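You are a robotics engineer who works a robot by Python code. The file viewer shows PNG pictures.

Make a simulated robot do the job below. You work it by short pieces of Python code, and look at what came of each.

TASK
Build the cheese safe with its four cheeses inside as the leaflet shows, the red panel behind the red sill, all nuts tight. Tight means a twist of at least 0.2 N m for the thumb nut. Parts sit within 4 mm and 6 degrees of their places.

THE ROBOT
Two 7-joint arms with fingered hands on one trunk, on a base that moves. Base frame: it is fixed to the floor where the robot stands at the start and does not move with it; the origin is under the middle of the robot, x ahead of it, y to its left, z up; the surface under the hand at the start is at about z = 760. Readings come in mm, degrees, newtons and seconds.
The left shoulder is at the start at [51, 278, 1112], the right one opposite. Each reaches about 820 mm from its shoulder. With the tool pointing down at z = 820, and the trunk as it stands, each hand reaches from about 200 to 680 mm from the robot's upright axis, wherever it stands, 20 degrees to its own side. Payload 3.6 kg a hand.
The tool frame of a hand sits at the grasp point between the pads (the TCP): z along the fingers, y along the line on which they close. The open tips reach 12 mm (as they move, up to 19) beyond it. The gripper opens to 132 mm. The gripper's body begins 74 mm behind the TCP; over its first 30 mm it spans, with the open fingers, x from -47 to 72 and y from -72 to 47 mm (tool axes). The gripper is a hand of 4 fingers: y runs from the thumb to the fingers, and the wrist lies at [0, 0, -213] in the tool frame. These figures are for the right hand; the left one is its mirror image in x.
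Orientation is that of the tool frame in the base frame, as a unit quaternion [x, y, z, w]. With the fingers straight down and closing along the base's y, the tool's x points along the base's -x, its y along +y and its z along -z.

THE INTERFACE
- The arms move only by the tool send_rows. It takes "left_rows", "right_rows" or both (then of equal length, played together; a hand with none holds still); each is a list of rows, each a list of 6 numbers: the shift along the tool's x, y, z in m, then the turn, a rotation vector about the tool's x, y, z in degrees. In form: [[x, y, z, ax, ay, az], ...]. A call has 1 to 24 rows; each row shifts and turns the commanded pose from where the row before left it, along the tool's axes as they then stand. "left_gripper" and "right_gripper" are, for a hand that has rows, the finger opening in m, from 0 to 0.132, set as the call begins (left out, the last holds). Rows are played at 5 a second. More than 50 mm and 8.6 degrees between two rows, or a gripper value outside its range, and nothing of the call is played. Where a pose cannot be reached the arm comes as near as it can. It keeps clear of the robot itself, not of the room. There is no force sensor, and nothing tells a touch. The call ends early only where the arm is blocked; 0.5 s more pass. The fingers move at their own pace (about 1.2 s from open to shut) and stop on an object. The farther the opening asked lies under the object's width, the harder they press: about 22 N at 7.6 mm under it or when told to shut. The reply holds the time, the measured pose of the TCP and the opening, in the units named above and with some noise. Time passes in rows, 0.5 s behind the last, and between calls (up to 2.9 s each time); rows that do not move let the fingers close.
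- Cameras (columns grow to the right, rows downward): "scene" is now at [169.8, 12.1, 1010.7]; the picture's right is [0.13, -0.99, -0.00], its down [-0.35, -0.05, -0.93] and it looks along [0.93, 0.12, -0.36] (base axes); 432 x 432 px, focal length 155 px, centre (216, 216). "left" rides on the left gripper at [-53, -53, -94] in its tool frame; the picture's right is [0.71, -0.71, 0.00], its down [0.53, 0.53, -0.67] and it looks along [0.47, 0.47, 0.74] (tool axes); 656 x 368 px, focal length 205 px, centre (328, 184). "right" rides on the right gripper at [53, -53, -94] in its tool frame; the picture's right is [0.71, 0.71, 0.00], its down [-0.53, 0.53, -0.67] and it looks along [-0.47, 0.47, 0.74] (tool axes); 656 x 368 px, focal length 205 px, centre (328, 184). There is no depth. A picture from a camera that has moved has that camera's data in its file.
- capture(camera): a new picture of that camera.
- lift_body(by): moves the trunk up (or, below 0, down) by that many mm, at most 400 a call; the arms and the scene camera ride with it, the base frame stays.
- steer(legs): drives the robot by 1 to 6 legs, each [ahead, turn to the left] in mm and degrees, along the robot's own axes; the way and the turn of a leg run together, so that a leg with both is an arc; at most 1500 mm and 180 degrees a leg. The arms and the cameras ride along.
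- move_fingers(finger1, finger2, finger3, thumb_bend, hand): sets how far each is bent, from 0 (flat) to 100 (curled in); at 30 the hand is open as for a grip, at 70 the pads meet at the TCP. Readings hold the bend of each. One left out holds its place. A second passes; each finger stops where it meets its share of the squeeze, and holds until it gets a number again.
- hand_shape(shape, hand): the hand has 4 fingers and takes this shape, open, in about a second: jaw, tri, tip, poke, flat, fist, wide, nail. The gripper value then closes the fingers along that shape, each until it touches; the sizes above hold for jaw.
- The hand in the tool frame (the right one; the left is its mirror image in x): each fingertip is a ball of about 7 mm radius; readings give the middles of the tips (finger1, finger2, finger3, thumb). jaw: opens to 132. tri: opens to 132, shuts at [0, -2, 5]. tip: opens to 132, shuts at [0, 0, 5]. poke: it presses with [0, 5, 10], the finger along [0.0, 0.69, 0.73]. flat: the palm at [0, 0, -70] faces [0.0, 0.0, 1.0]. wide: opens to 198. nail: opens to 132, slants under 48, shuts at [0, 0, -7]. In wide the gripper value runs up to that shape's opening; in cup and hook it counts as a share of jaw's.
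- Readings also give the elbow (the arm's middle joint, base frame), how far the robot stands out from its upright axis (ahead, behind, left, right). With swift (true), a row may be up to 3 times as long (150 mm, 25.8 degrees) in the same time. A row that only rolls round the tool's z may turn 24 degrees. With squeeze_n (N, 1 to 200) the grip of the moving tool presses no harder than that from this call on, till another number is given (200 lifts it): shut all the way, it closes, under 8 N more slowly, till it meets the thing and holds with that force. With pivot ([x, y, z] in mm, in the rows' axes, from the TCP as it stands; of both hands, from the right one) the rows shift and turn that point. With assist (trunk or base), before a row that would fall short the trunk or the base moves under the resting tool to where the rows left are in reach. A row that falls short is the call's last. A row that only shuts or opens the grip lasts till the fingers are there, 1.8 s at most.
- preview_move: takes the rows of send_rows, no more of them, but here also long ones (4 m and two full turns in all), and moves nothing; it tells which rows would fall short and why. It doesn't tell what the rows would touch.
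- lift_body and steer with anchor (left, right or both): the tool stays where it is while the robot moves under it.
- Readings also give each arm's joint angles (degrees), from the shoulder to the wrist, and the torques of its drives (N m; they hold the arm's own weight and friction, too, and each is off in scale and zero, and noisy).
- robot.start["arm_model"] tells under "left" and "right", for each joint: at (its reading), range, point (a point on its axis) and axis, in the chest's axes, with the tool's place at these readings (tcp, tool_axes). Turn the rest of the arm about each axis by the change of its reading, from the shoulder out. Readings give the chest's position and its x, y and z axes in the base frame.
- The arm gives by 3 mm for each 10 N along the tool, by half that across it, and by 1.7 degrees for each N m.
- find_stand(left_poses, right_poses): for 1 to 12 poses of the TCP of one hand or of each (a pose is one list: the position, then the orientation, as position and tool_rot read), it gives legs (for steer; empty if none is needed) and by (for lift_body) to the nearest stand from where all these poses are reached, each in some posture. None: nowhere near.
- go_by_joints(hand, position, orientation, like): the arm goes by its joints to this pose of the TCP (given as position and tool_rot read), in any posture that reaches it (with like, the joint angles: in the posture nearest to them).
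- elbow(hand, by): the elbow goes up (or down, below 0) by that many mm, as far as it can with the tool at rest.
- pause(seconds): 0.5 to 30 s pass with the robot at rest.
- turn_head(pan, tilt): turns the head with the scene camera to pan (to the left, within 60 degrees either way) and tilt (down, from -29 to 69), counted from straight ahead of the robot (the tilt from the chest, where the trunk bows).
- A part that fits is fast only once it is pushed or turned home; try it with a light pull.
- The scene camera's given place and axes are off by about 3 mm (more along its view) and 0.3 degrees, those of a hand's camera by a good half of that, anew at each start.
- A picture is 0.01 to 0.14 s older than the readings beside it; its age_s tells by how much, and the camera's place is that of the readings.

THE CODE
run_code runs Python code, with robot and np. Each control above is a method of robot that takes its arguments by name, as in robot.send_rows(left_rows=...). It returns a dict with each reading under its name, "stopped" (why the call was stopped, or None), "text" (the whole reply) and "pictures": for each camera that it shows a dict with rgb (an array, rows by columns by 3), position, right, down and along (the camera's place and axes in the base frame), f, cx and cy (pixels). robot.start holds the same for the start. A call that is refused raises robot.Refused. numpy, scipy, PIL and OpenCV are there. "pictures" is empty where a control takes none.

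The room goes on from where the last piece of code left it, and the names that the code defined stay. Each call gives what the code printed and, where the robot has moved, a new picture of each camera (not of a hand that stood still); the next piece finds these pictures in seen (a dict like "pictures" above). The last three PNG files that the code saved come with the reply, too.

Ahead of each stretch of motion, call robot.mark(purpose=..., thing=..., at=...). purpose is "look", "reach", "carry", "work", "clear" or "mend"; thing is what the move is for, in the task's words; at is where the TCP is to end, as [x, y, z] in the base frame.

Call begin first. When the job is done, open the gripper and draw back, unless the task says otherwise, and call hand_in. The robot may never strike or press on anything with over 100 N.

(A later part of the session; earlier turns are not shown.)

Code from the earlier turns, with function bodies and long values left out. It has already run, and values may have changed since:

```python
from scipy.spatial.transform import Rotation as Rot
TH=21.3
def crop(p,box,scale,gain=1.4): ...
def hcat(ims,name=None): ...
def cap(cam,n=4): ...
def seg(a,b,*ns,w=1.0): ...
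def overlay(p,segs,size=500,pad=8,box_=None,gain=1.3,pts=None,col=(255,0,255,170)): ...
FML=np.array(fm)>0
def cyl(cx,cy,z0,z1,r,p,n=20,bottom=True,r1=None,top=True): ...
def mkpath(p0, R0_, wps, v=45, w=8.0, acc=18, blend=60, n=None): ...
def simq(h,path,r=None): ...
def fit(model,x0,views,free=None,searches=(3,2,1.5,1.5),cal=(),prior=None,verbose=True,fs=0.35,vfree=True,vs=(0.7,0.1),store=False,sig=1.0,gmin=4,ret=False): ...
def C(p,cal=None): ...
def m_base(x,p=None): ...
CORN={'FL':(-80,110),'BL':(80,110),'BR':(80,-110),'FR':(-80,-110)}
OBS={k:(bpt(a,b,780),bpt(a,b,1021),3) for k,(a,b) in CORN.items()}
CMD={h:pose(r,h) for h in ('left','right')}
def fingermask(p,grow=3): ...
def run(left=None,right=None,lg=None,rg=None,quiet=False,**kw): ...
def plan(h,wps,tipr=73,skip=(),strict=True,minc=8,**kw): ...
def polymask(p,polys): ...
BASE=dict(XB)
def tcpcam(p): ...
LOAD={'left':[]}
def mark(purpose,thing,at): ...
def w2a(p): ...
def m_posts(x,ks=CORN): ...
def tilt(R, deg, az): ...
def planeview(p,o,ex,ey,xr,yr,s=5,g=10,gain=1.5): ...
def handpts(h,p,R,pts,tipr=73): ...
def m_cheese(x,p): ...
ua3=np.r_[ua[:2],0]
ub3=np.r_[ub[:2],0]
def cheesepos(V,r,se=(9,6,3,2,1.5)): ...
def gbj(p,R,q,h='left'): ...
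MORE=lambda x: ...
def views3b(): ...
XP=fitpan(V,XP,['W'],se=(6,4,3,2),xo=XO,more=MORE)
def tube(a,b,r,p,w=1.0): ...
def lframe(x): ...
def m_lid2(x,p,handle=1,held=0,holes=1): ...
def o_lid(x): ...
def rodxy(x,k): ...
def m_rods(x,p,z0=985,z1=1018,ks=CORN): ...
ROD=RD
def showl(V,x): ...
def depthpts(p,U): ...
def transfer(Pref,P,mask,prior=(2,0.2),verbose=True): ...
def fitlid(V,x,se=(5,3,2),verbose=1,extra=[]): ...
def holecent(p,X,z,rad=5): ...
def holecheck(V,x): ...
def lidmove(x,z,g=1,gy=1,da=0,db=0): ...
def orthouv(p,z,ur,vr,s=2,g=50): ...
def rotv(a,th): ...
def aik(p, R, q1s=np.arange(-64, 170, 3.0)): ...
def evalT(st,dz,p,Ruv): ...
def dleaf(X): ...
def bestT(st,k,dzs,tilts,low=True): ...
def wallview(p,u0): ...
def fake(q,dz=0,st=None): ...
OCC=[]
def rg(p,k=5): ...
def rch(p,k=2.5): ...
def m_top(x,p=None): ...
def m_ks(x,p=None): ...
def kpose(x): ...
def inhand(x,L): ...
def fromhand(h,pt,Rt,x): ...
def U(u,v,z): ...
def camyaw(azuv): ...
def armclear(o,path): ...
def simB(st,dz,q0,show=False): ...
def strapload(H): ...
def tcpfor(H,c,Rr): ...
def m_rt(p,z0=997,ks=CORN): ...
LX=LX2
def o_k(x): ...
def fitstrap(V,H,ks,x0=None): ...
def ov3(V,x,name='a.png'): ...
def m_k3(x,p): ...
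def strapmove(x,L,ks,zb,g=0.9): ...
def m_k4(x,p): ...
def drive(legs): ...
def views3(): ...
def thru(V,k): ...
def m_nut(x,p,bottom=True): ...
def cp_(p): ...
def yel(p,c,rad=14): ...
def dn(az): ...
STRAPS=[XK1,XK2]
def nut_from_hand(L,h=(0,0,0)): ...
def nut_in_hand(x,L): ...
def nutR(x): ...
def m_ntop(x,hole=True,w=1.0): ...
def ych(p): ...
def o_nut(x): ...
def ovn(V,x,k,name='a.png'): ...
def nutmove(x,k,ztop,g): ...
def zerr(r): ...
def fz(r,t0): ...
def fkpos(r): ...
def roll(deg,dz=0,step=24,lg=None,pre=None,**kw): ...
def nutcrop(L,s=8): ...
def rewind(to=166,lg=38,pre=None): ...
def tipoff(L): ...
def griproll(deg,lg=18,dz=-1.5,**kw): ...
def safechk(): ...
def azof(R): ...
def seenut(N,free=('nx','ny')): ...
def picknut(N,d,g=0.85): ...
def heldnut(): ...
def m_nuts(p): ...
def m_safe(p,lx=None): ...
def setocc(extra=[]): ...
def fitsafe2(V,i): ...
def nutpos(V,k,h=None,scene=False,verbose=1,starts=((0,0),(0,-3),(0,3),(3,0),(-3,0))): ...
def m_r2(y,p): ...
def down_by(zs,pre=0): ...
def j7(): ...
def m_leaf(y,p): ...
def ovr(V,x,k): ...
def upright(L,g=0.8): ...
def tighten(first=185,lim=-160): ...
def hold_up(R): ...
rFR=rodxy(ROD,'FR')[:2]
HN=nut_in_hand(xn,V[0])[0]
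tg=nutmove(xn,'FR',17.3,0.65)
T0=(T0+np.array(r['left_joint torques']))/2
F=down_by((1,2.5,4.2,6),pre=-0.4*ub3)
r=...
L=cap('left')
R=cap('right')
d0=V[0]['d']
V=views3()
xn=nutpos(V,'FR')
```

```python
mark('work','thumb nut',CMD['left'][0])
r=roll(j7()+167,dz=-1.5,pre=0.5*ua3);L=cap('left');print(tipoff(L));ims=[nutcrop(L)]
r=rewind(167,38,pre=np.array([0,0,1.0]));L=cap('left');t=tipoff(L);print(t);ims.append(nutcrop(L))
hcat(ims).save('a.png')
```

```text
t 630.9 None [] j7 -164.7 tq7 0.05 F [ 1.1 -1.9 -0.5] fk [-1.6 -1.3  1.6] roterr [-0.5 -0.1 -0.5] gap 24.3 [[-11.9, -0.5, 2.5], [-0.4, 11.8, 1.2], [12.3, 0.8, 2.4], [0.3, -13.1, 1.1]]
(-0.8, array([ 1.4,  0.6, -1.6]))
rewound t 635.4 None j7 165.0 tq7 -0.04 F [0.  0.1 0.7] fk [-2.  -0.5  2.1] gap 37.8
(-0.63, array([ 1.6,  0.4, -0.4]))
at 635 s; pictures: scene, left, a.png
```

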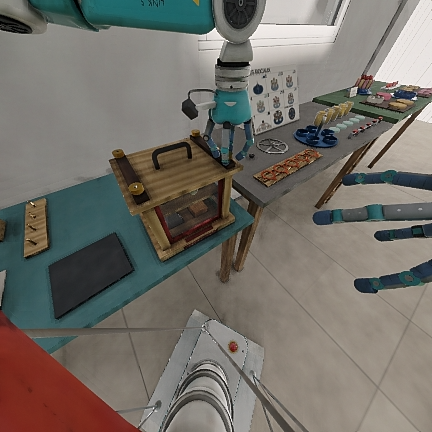

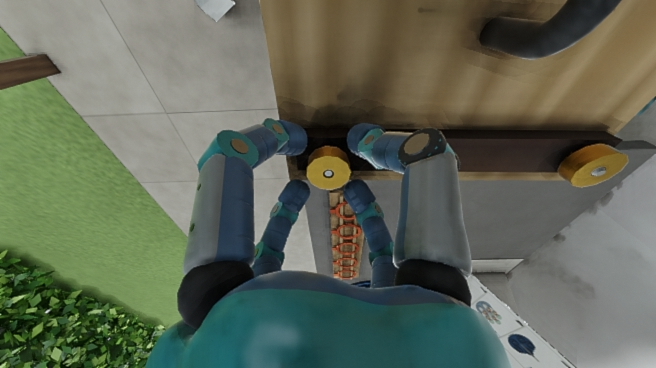

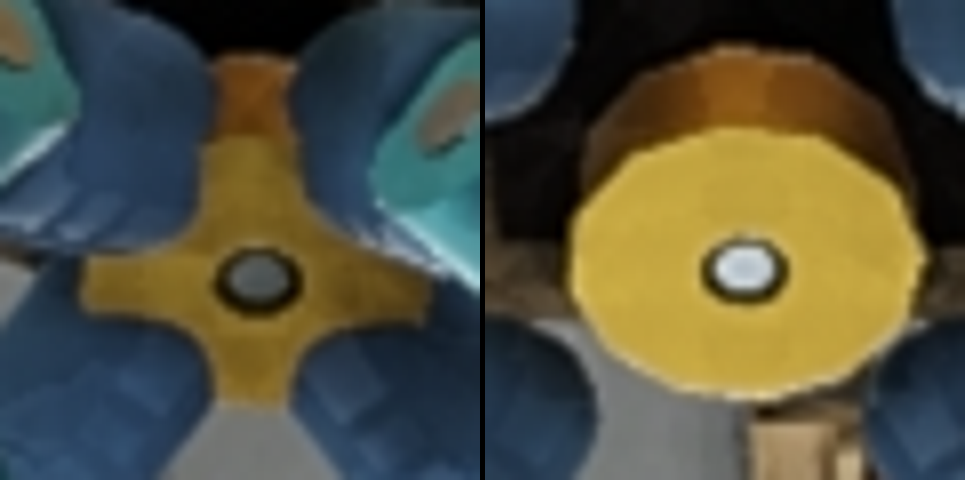

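```python
ims=[]
r=griproll(j7()+167,dz=-1.6);L=cap('left');print(tipoff(L));ims.append(nutcrop(L))
assert abs(r['left_joint torques'][6])<0.13
r=rewind(167,38,pre=np.array([0,0,0.7])+0.7*ua3);L=cap('left');print(tipoff(L));ims.append(nutcrop(L))
r=griproll(j7()+167,dz=-1.6);L=cap('left');print(tipoff(L));ims.append(nutcrop(L))
r=rewind(120,38,pre=np.array([0,0,0.9]));L=cap('left');print(tipoff(L));ims.append(nutcrop(L))
hcat(ims).save('a.png')
```

```text
t 639.6 None j7 -165.0 tq7 -0.02 F [ 1.2 -2.3 -4.1] fk [-1.8 -0.9  0.1] roterr [-0.6  0.1 -0.3] gap 25.6 [[-15.9, 0.6, 3.0], [0.8, 14.7, 3.7], [15.1, 0.1, 4.5], [0.0, -16.3, 3.6]]
(0.11, array([ 1.2,  0.9, -1.9]))
rewound t 643.9 None j7 164.5 tq7 -0.04 F [ 0.3 -0.3  0.1] fk [-1.   0.4  1.5] gap 36.9
(0.02, array([ 0.6,  1.1, -1.3]))
t 648.2 None j7 -164.9 tq7 -0.01 F [ 1.7 -0.  -0.4] fk [-1.3  0.4  0.8] roterr [-0.5 -0.  -0.5] gap 23.9 [[-15.9, 0.2, 3.7], [0.0, 17.2, 3.2], [16.2, 0.2, 4.4], [0.3, -16.3, 5.0]]
(0.36, array([ 0.6,  1.5, -2.7]))
rewound t 652.4 None j7 119.1 tq7 0.04 F [-0.4  0.2  0.2] fk [-2.1 -0.5  2.9] gap 39.5
(1.01, array([ 0.5, -0.2,  0.3]))
at 652 s; pictures: scene, left, a.png
```

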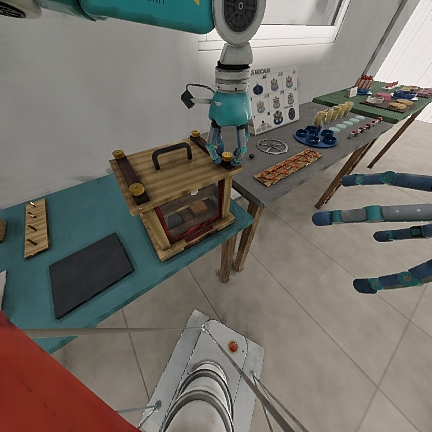

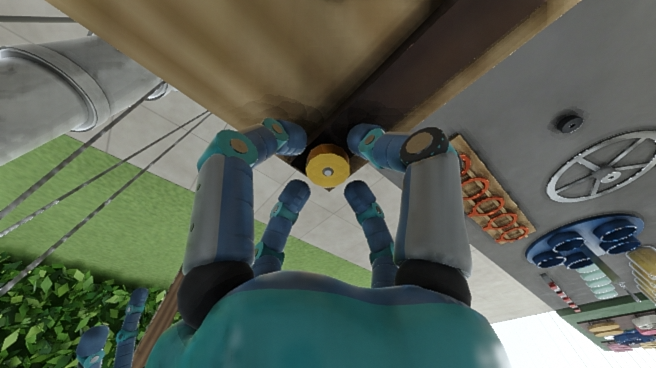

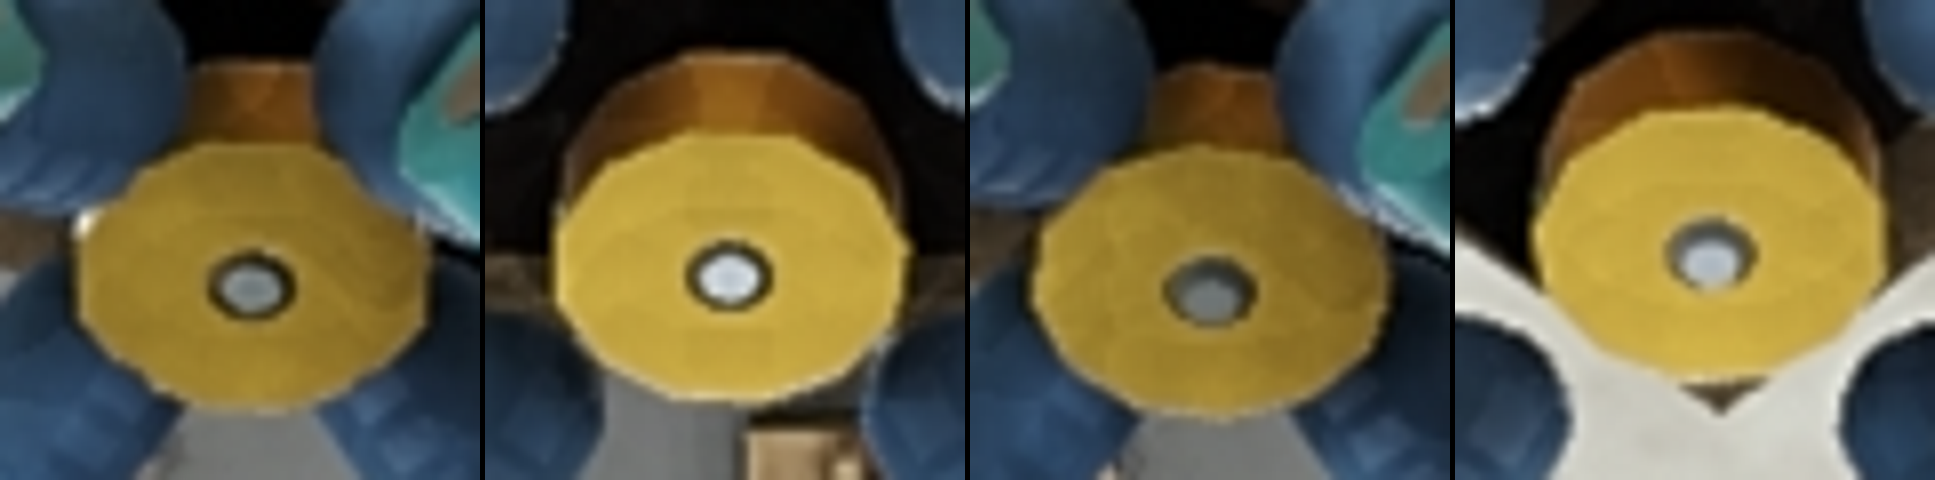

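```python
tq=tighten(195);nutcrop(cap('left')).save('a.png');P=safechk()
```

```text
t 655.7 None j7 -75.1 tq7 -0.12 F [ 1.7 -0.7 -0.3] fk [ 0.  -0.6  2. ] roterr [-0.4 -0.1 -0.5] gap 21.7 [[-14.8, 0.3, 4.9], [0.1, 14.3, 3.8], [16.1, -0.3, 3.9], [0.3, -16.3, 3.7]]
t 656.8 None [] j7 -119.5 tq7 -0.48 F [0.6 1.  0.3] fk [-1.  -1.5  2.1] roterr [-0.2  0.   0.2] gap 21.7 [[-14.8, 0.3, 4.9], [0.1, 14.3, 3.8], [16.1, -0.3, 3.9], [0.3, -16.3, 3.7]]
torques [0.12, 0.48]
da=-0.19(0.23), db=-0.11(0.17), dy=-0.06(0.11)
  res [(754, 0.2)]
at 657 s; pictures: scene, left, a.png
```

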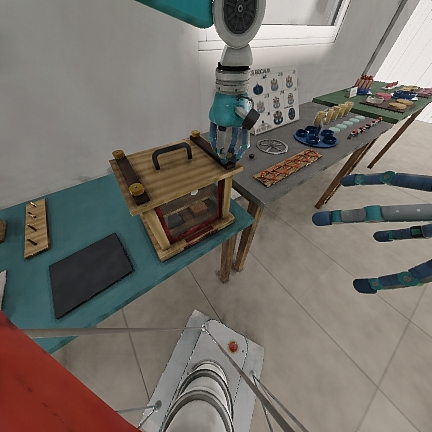

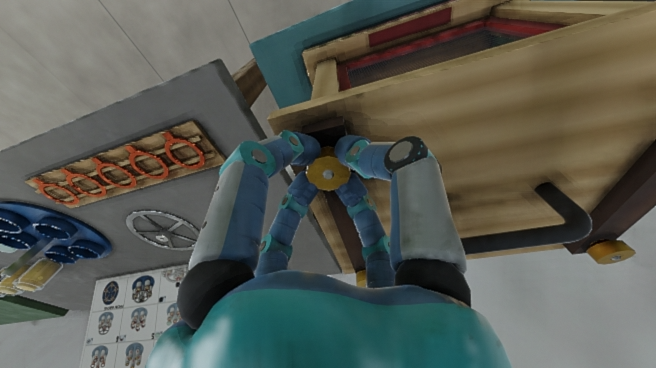

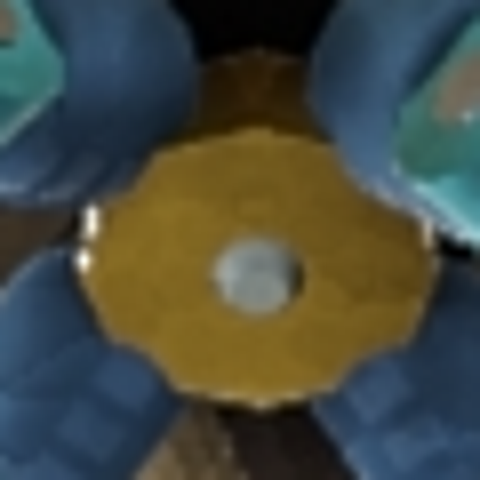

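```python
NUTTED=list(CORN);LOAD['left']=[];OBS['nutFR']=(np.r_[rFR,1012],np.r_[rFR,1013],14)
p0,R0=CMD['left'];pe=U(215,-520,1150)
mark('clear','thumb nut',pe)
r=run([CMD['left']],lg=50,quiet=True);print(r['left_finger_gap']);assert r['left_finger_gap']>42
pa=plan('left',[(p0+[0,0,70],None,25,30),(pe,tilt(R0,15,TH),35)],tipr=32,skip=('FR','postFR','nutFR','strapR','lid2','lid3'))
print(np.round(simq('left',pa)[-1][0]))
r=run(pa[:4],quiet=True);r=run(pa[4:],lg=132)
V=views3();P=safechk()
crop(V[1],(90,110,270,280),7,1.3).save('a.png');V[2]['rgb']=V[2]['rgb'];crop(V[2],(270,60,450,230),7,1.4).rotate(180).save('b.png');crop(V[0],(0,0,656,368),2.2,1.2).save('c.png')
```

```text
49.5
left 10 rows; ik err 0.2 end q [ 94.1  32.4 -81.3 121.8 -89.6  94.6 -75. ] elbow [ 561.3 -249.4 1404.9] near {}
[ 94.  32. -81. 122. -90.  95. -75.]
t=661.2 left pos [ 387.3 -406.5 1148.9] yaw -133.99 err [-1.9 -0.1 -1.1] [-0.6, 0.03, -0.65] gap 131.7 stopped None
   q [94.7, 32.6, -81.6, 122.6, -89.7, 93.8, -74.8] elbow [562.5, -251.5, 1408.2] chest [90.1, -272.3, 1342.1] tq [11.57, 3.34, 6.66, 0.16, -0.13, 0.17, -0.02]
da=0.00(30.00), db=0.00(30.00), dy=0.00(30.00)
  res [(0, 0)]
at 661 s; pictures: scene, left, a.png, b.png, c.png
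```

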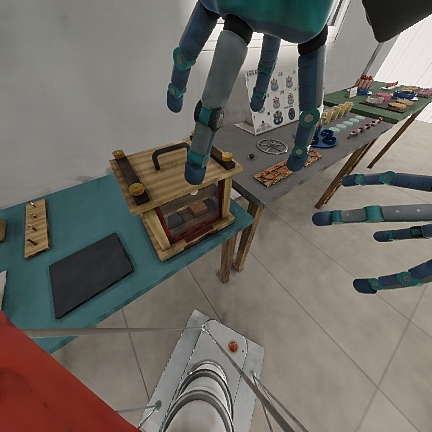

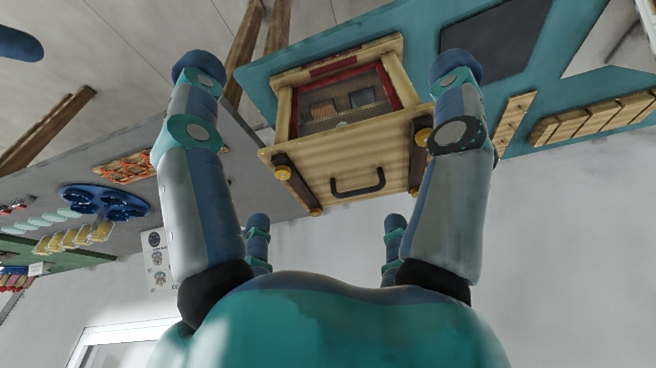

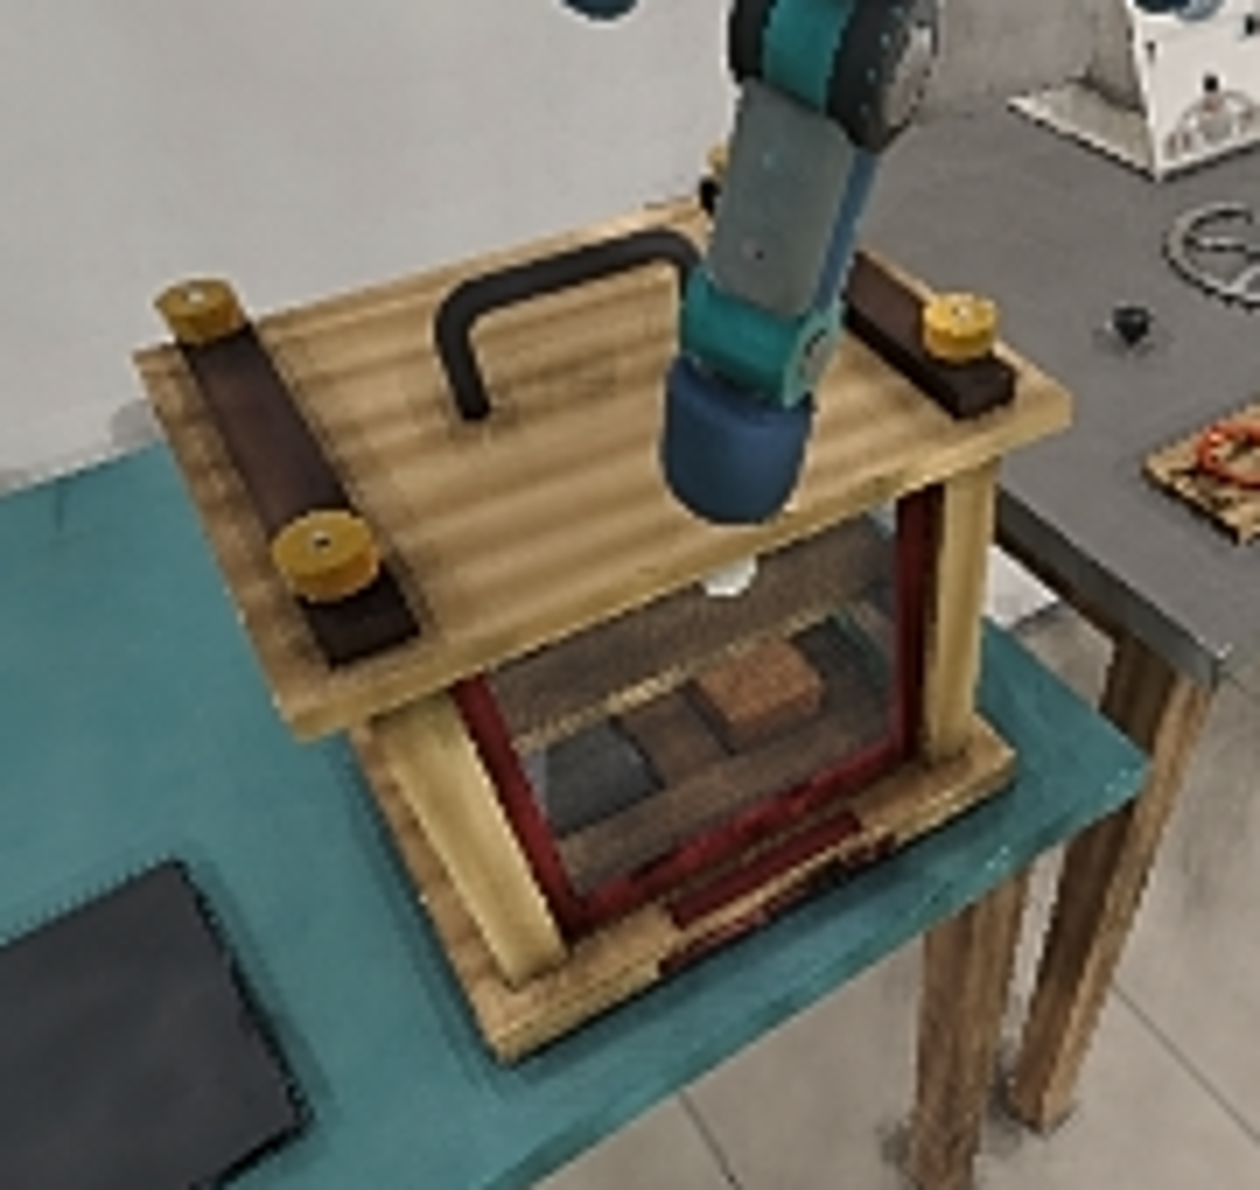

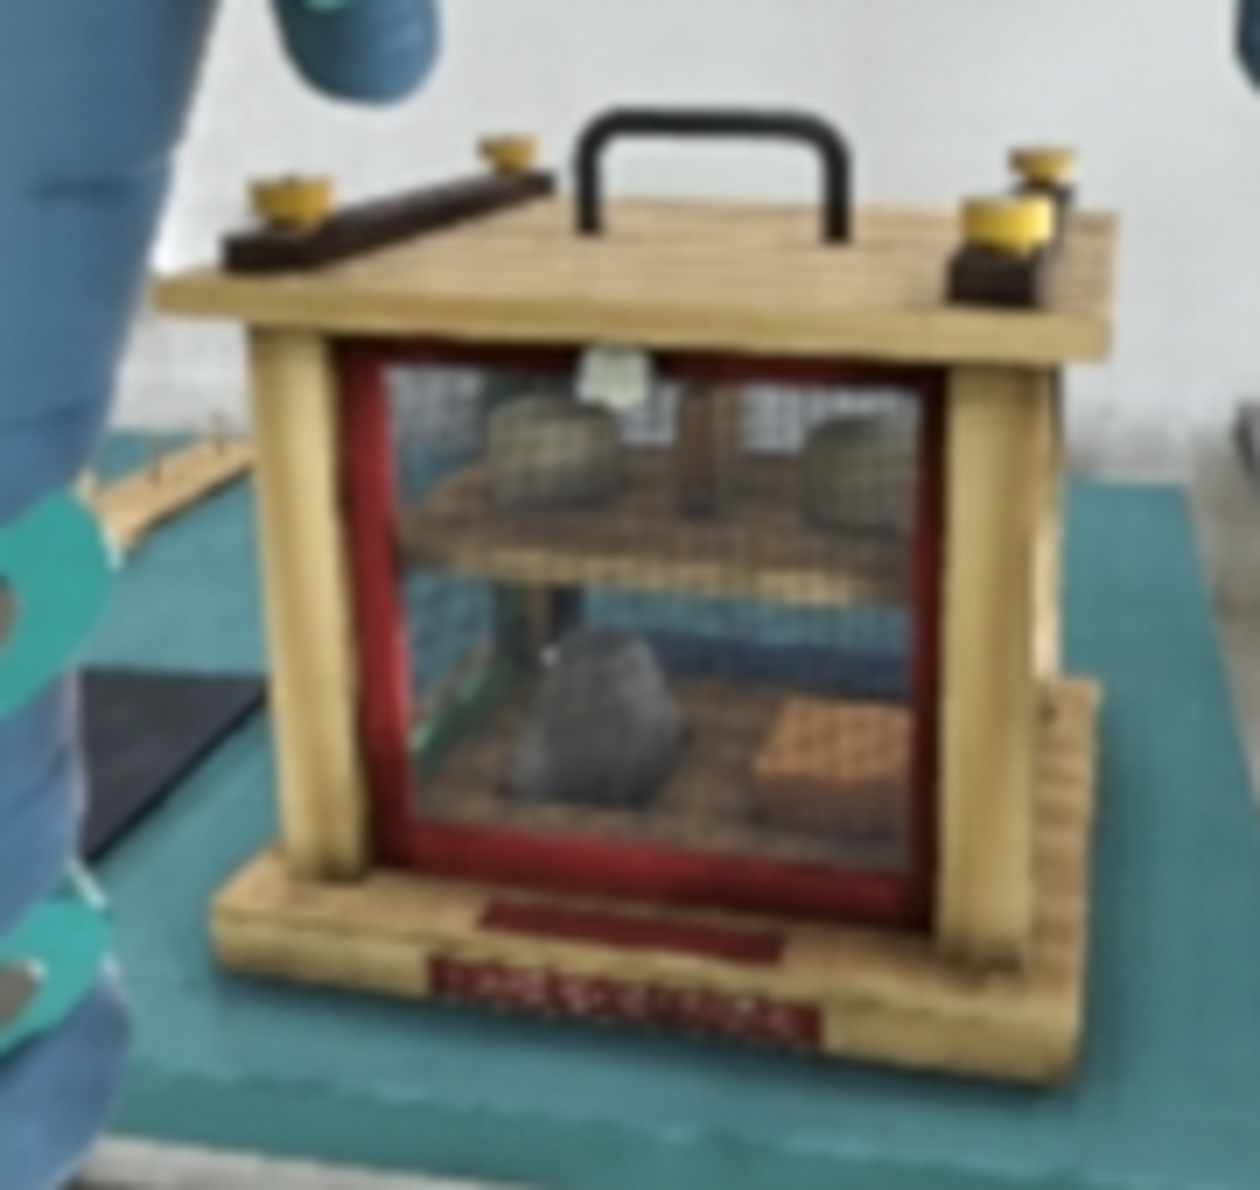

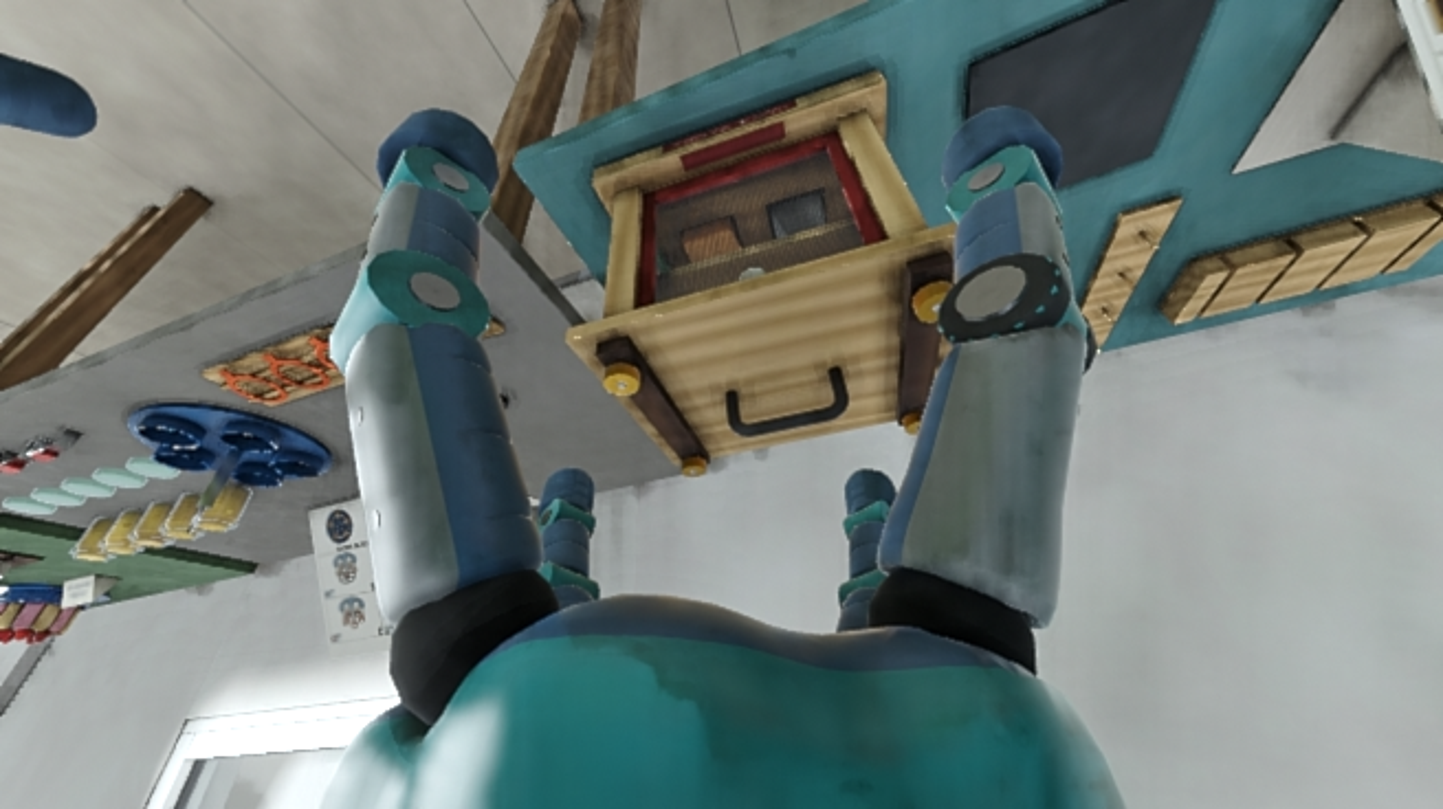

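```python
L,P,R=V;L['mask']=FML;L['vs']=(2.5,.35);R['vs']=(2,.2);P['vs']=(.15,.015)
P['mask']=polymask(P,[[(180,60),(235,60),(210,187),(182,187)],[(305,165),(432,165),(432,300),(305,300)]]);setocc()
fit(lambda y,p:m_safe(p),{},[L,P,R],free=[],searches=(4,3,2,1.5),store=True,verbose=1)
def mm(y,p):
    s=m_lid2(dict(LX,lx=y['lx'],ly=y['ly'],lz=y['lz'],la=y['la']),p,held=1,holes=0)
    for i in (0,1):s=s+m_k4(dict(STRAPS[i],kx1=y['x%d'%i],ky1=y['y%d'%i],kz=y['z%d'%i],ka1=y['a%d'%i]),p)
    for k in CORN:c=rodxy(ROD,k);s=s+cyl(c[0],c[1],y[k]-9.6,y[k],13,C(p),n=16)
    return s+m_base(BASE)+m_posts(XP)
y0={k:LX[k] for k in ('lx','ly','lz','la')}
for i in (0,1):y0.update({'x%d'%i:STRAPS[i]['kx1'],'y%d'%i:STRAPS[i]['ky1'],'z%d'%i:STRAPS[i]['kz'],'a%d'%i:STRAPS[i]['ka1']})
y0.update({k:1020. for k in CORN})
y=fit(mm,y0,[L,P,R],list(y0),searches=(2,1.5,1.5),store=True)
print('lid',w2a(np.array([y['lx'],y['ly'],y['lz']])),[np.round(w2a(np.array([y['x%d'%i],y['y%d'%i],y['z%d'%i]])),1) for i in (0,1)])
lf=[seg(U(540,-2,1025),U(390,-2,764)),seg(U(588,-2,762),U(390,-2,762)),seg(U(540,-2,1025),U(540,414,1025)),seg(U(390,-2,762),U(390,414,762))]
hcat([overlay(R,lf,700,box_=(470,90,656,240)),overlay(L,lf,700,box_=(480,0,656,150))]).save('a.png')
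```

```text
res [(571, 0.18), (691, 0.19), (989, 0.36)]
lx=599.61(0.48), ly=-331.99(0.28), lz=993.17(0.37), la=18.99(0.13), x0=634.71(1.08), y0=-434.87(0.40), z0=1004.92(0.67), a0=18.28(0.26), x1=561.88(1.13), y1=-227.95(0.52), z1=1006.77(0.57), a1=18.81(0.26), FL=1020.53(0.57), BL=1020.12(0.61), BR=1020.78(0.66), FR=1020.42(0.44)
  res [(987, 0.2), (707, 0.16), (996, 0.32)]
lid [ -0.3  -0.8 993.2] [array([  -0.3, -109.6, 1004.9]), array([  -2.5,  109.8, 1006.8])]
at 661 s; pictures: a.png
```

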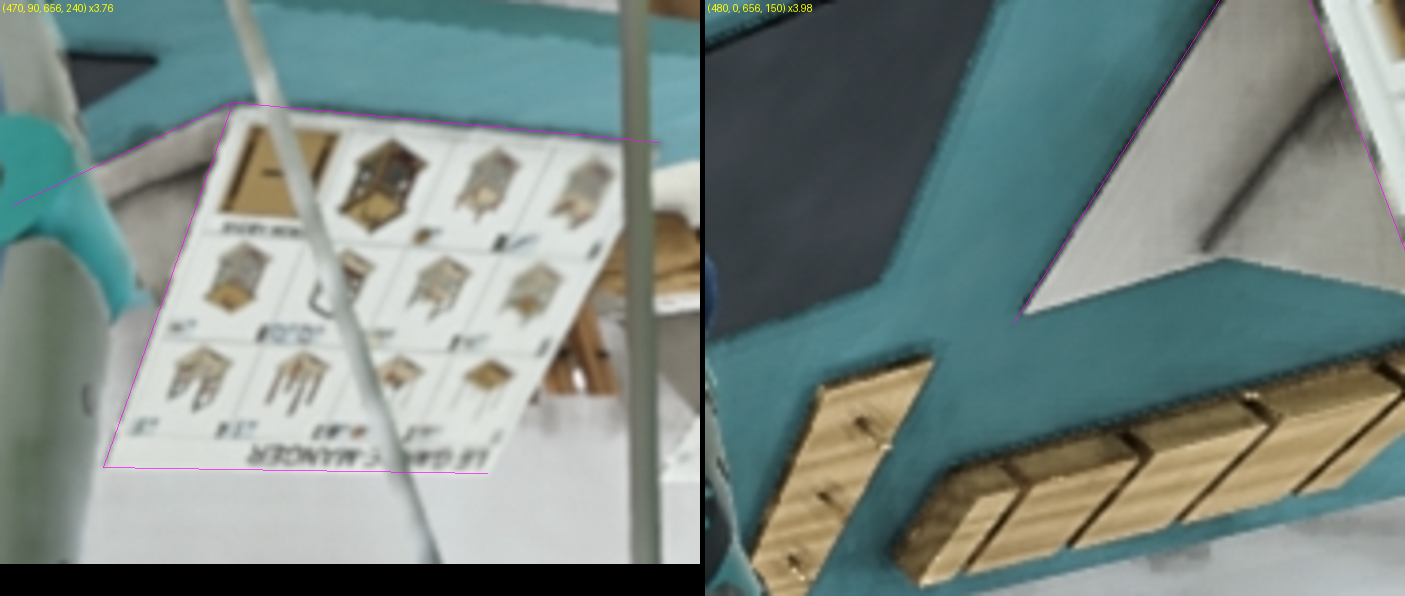

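Request:
hand_in()

```text
Handed in.
```

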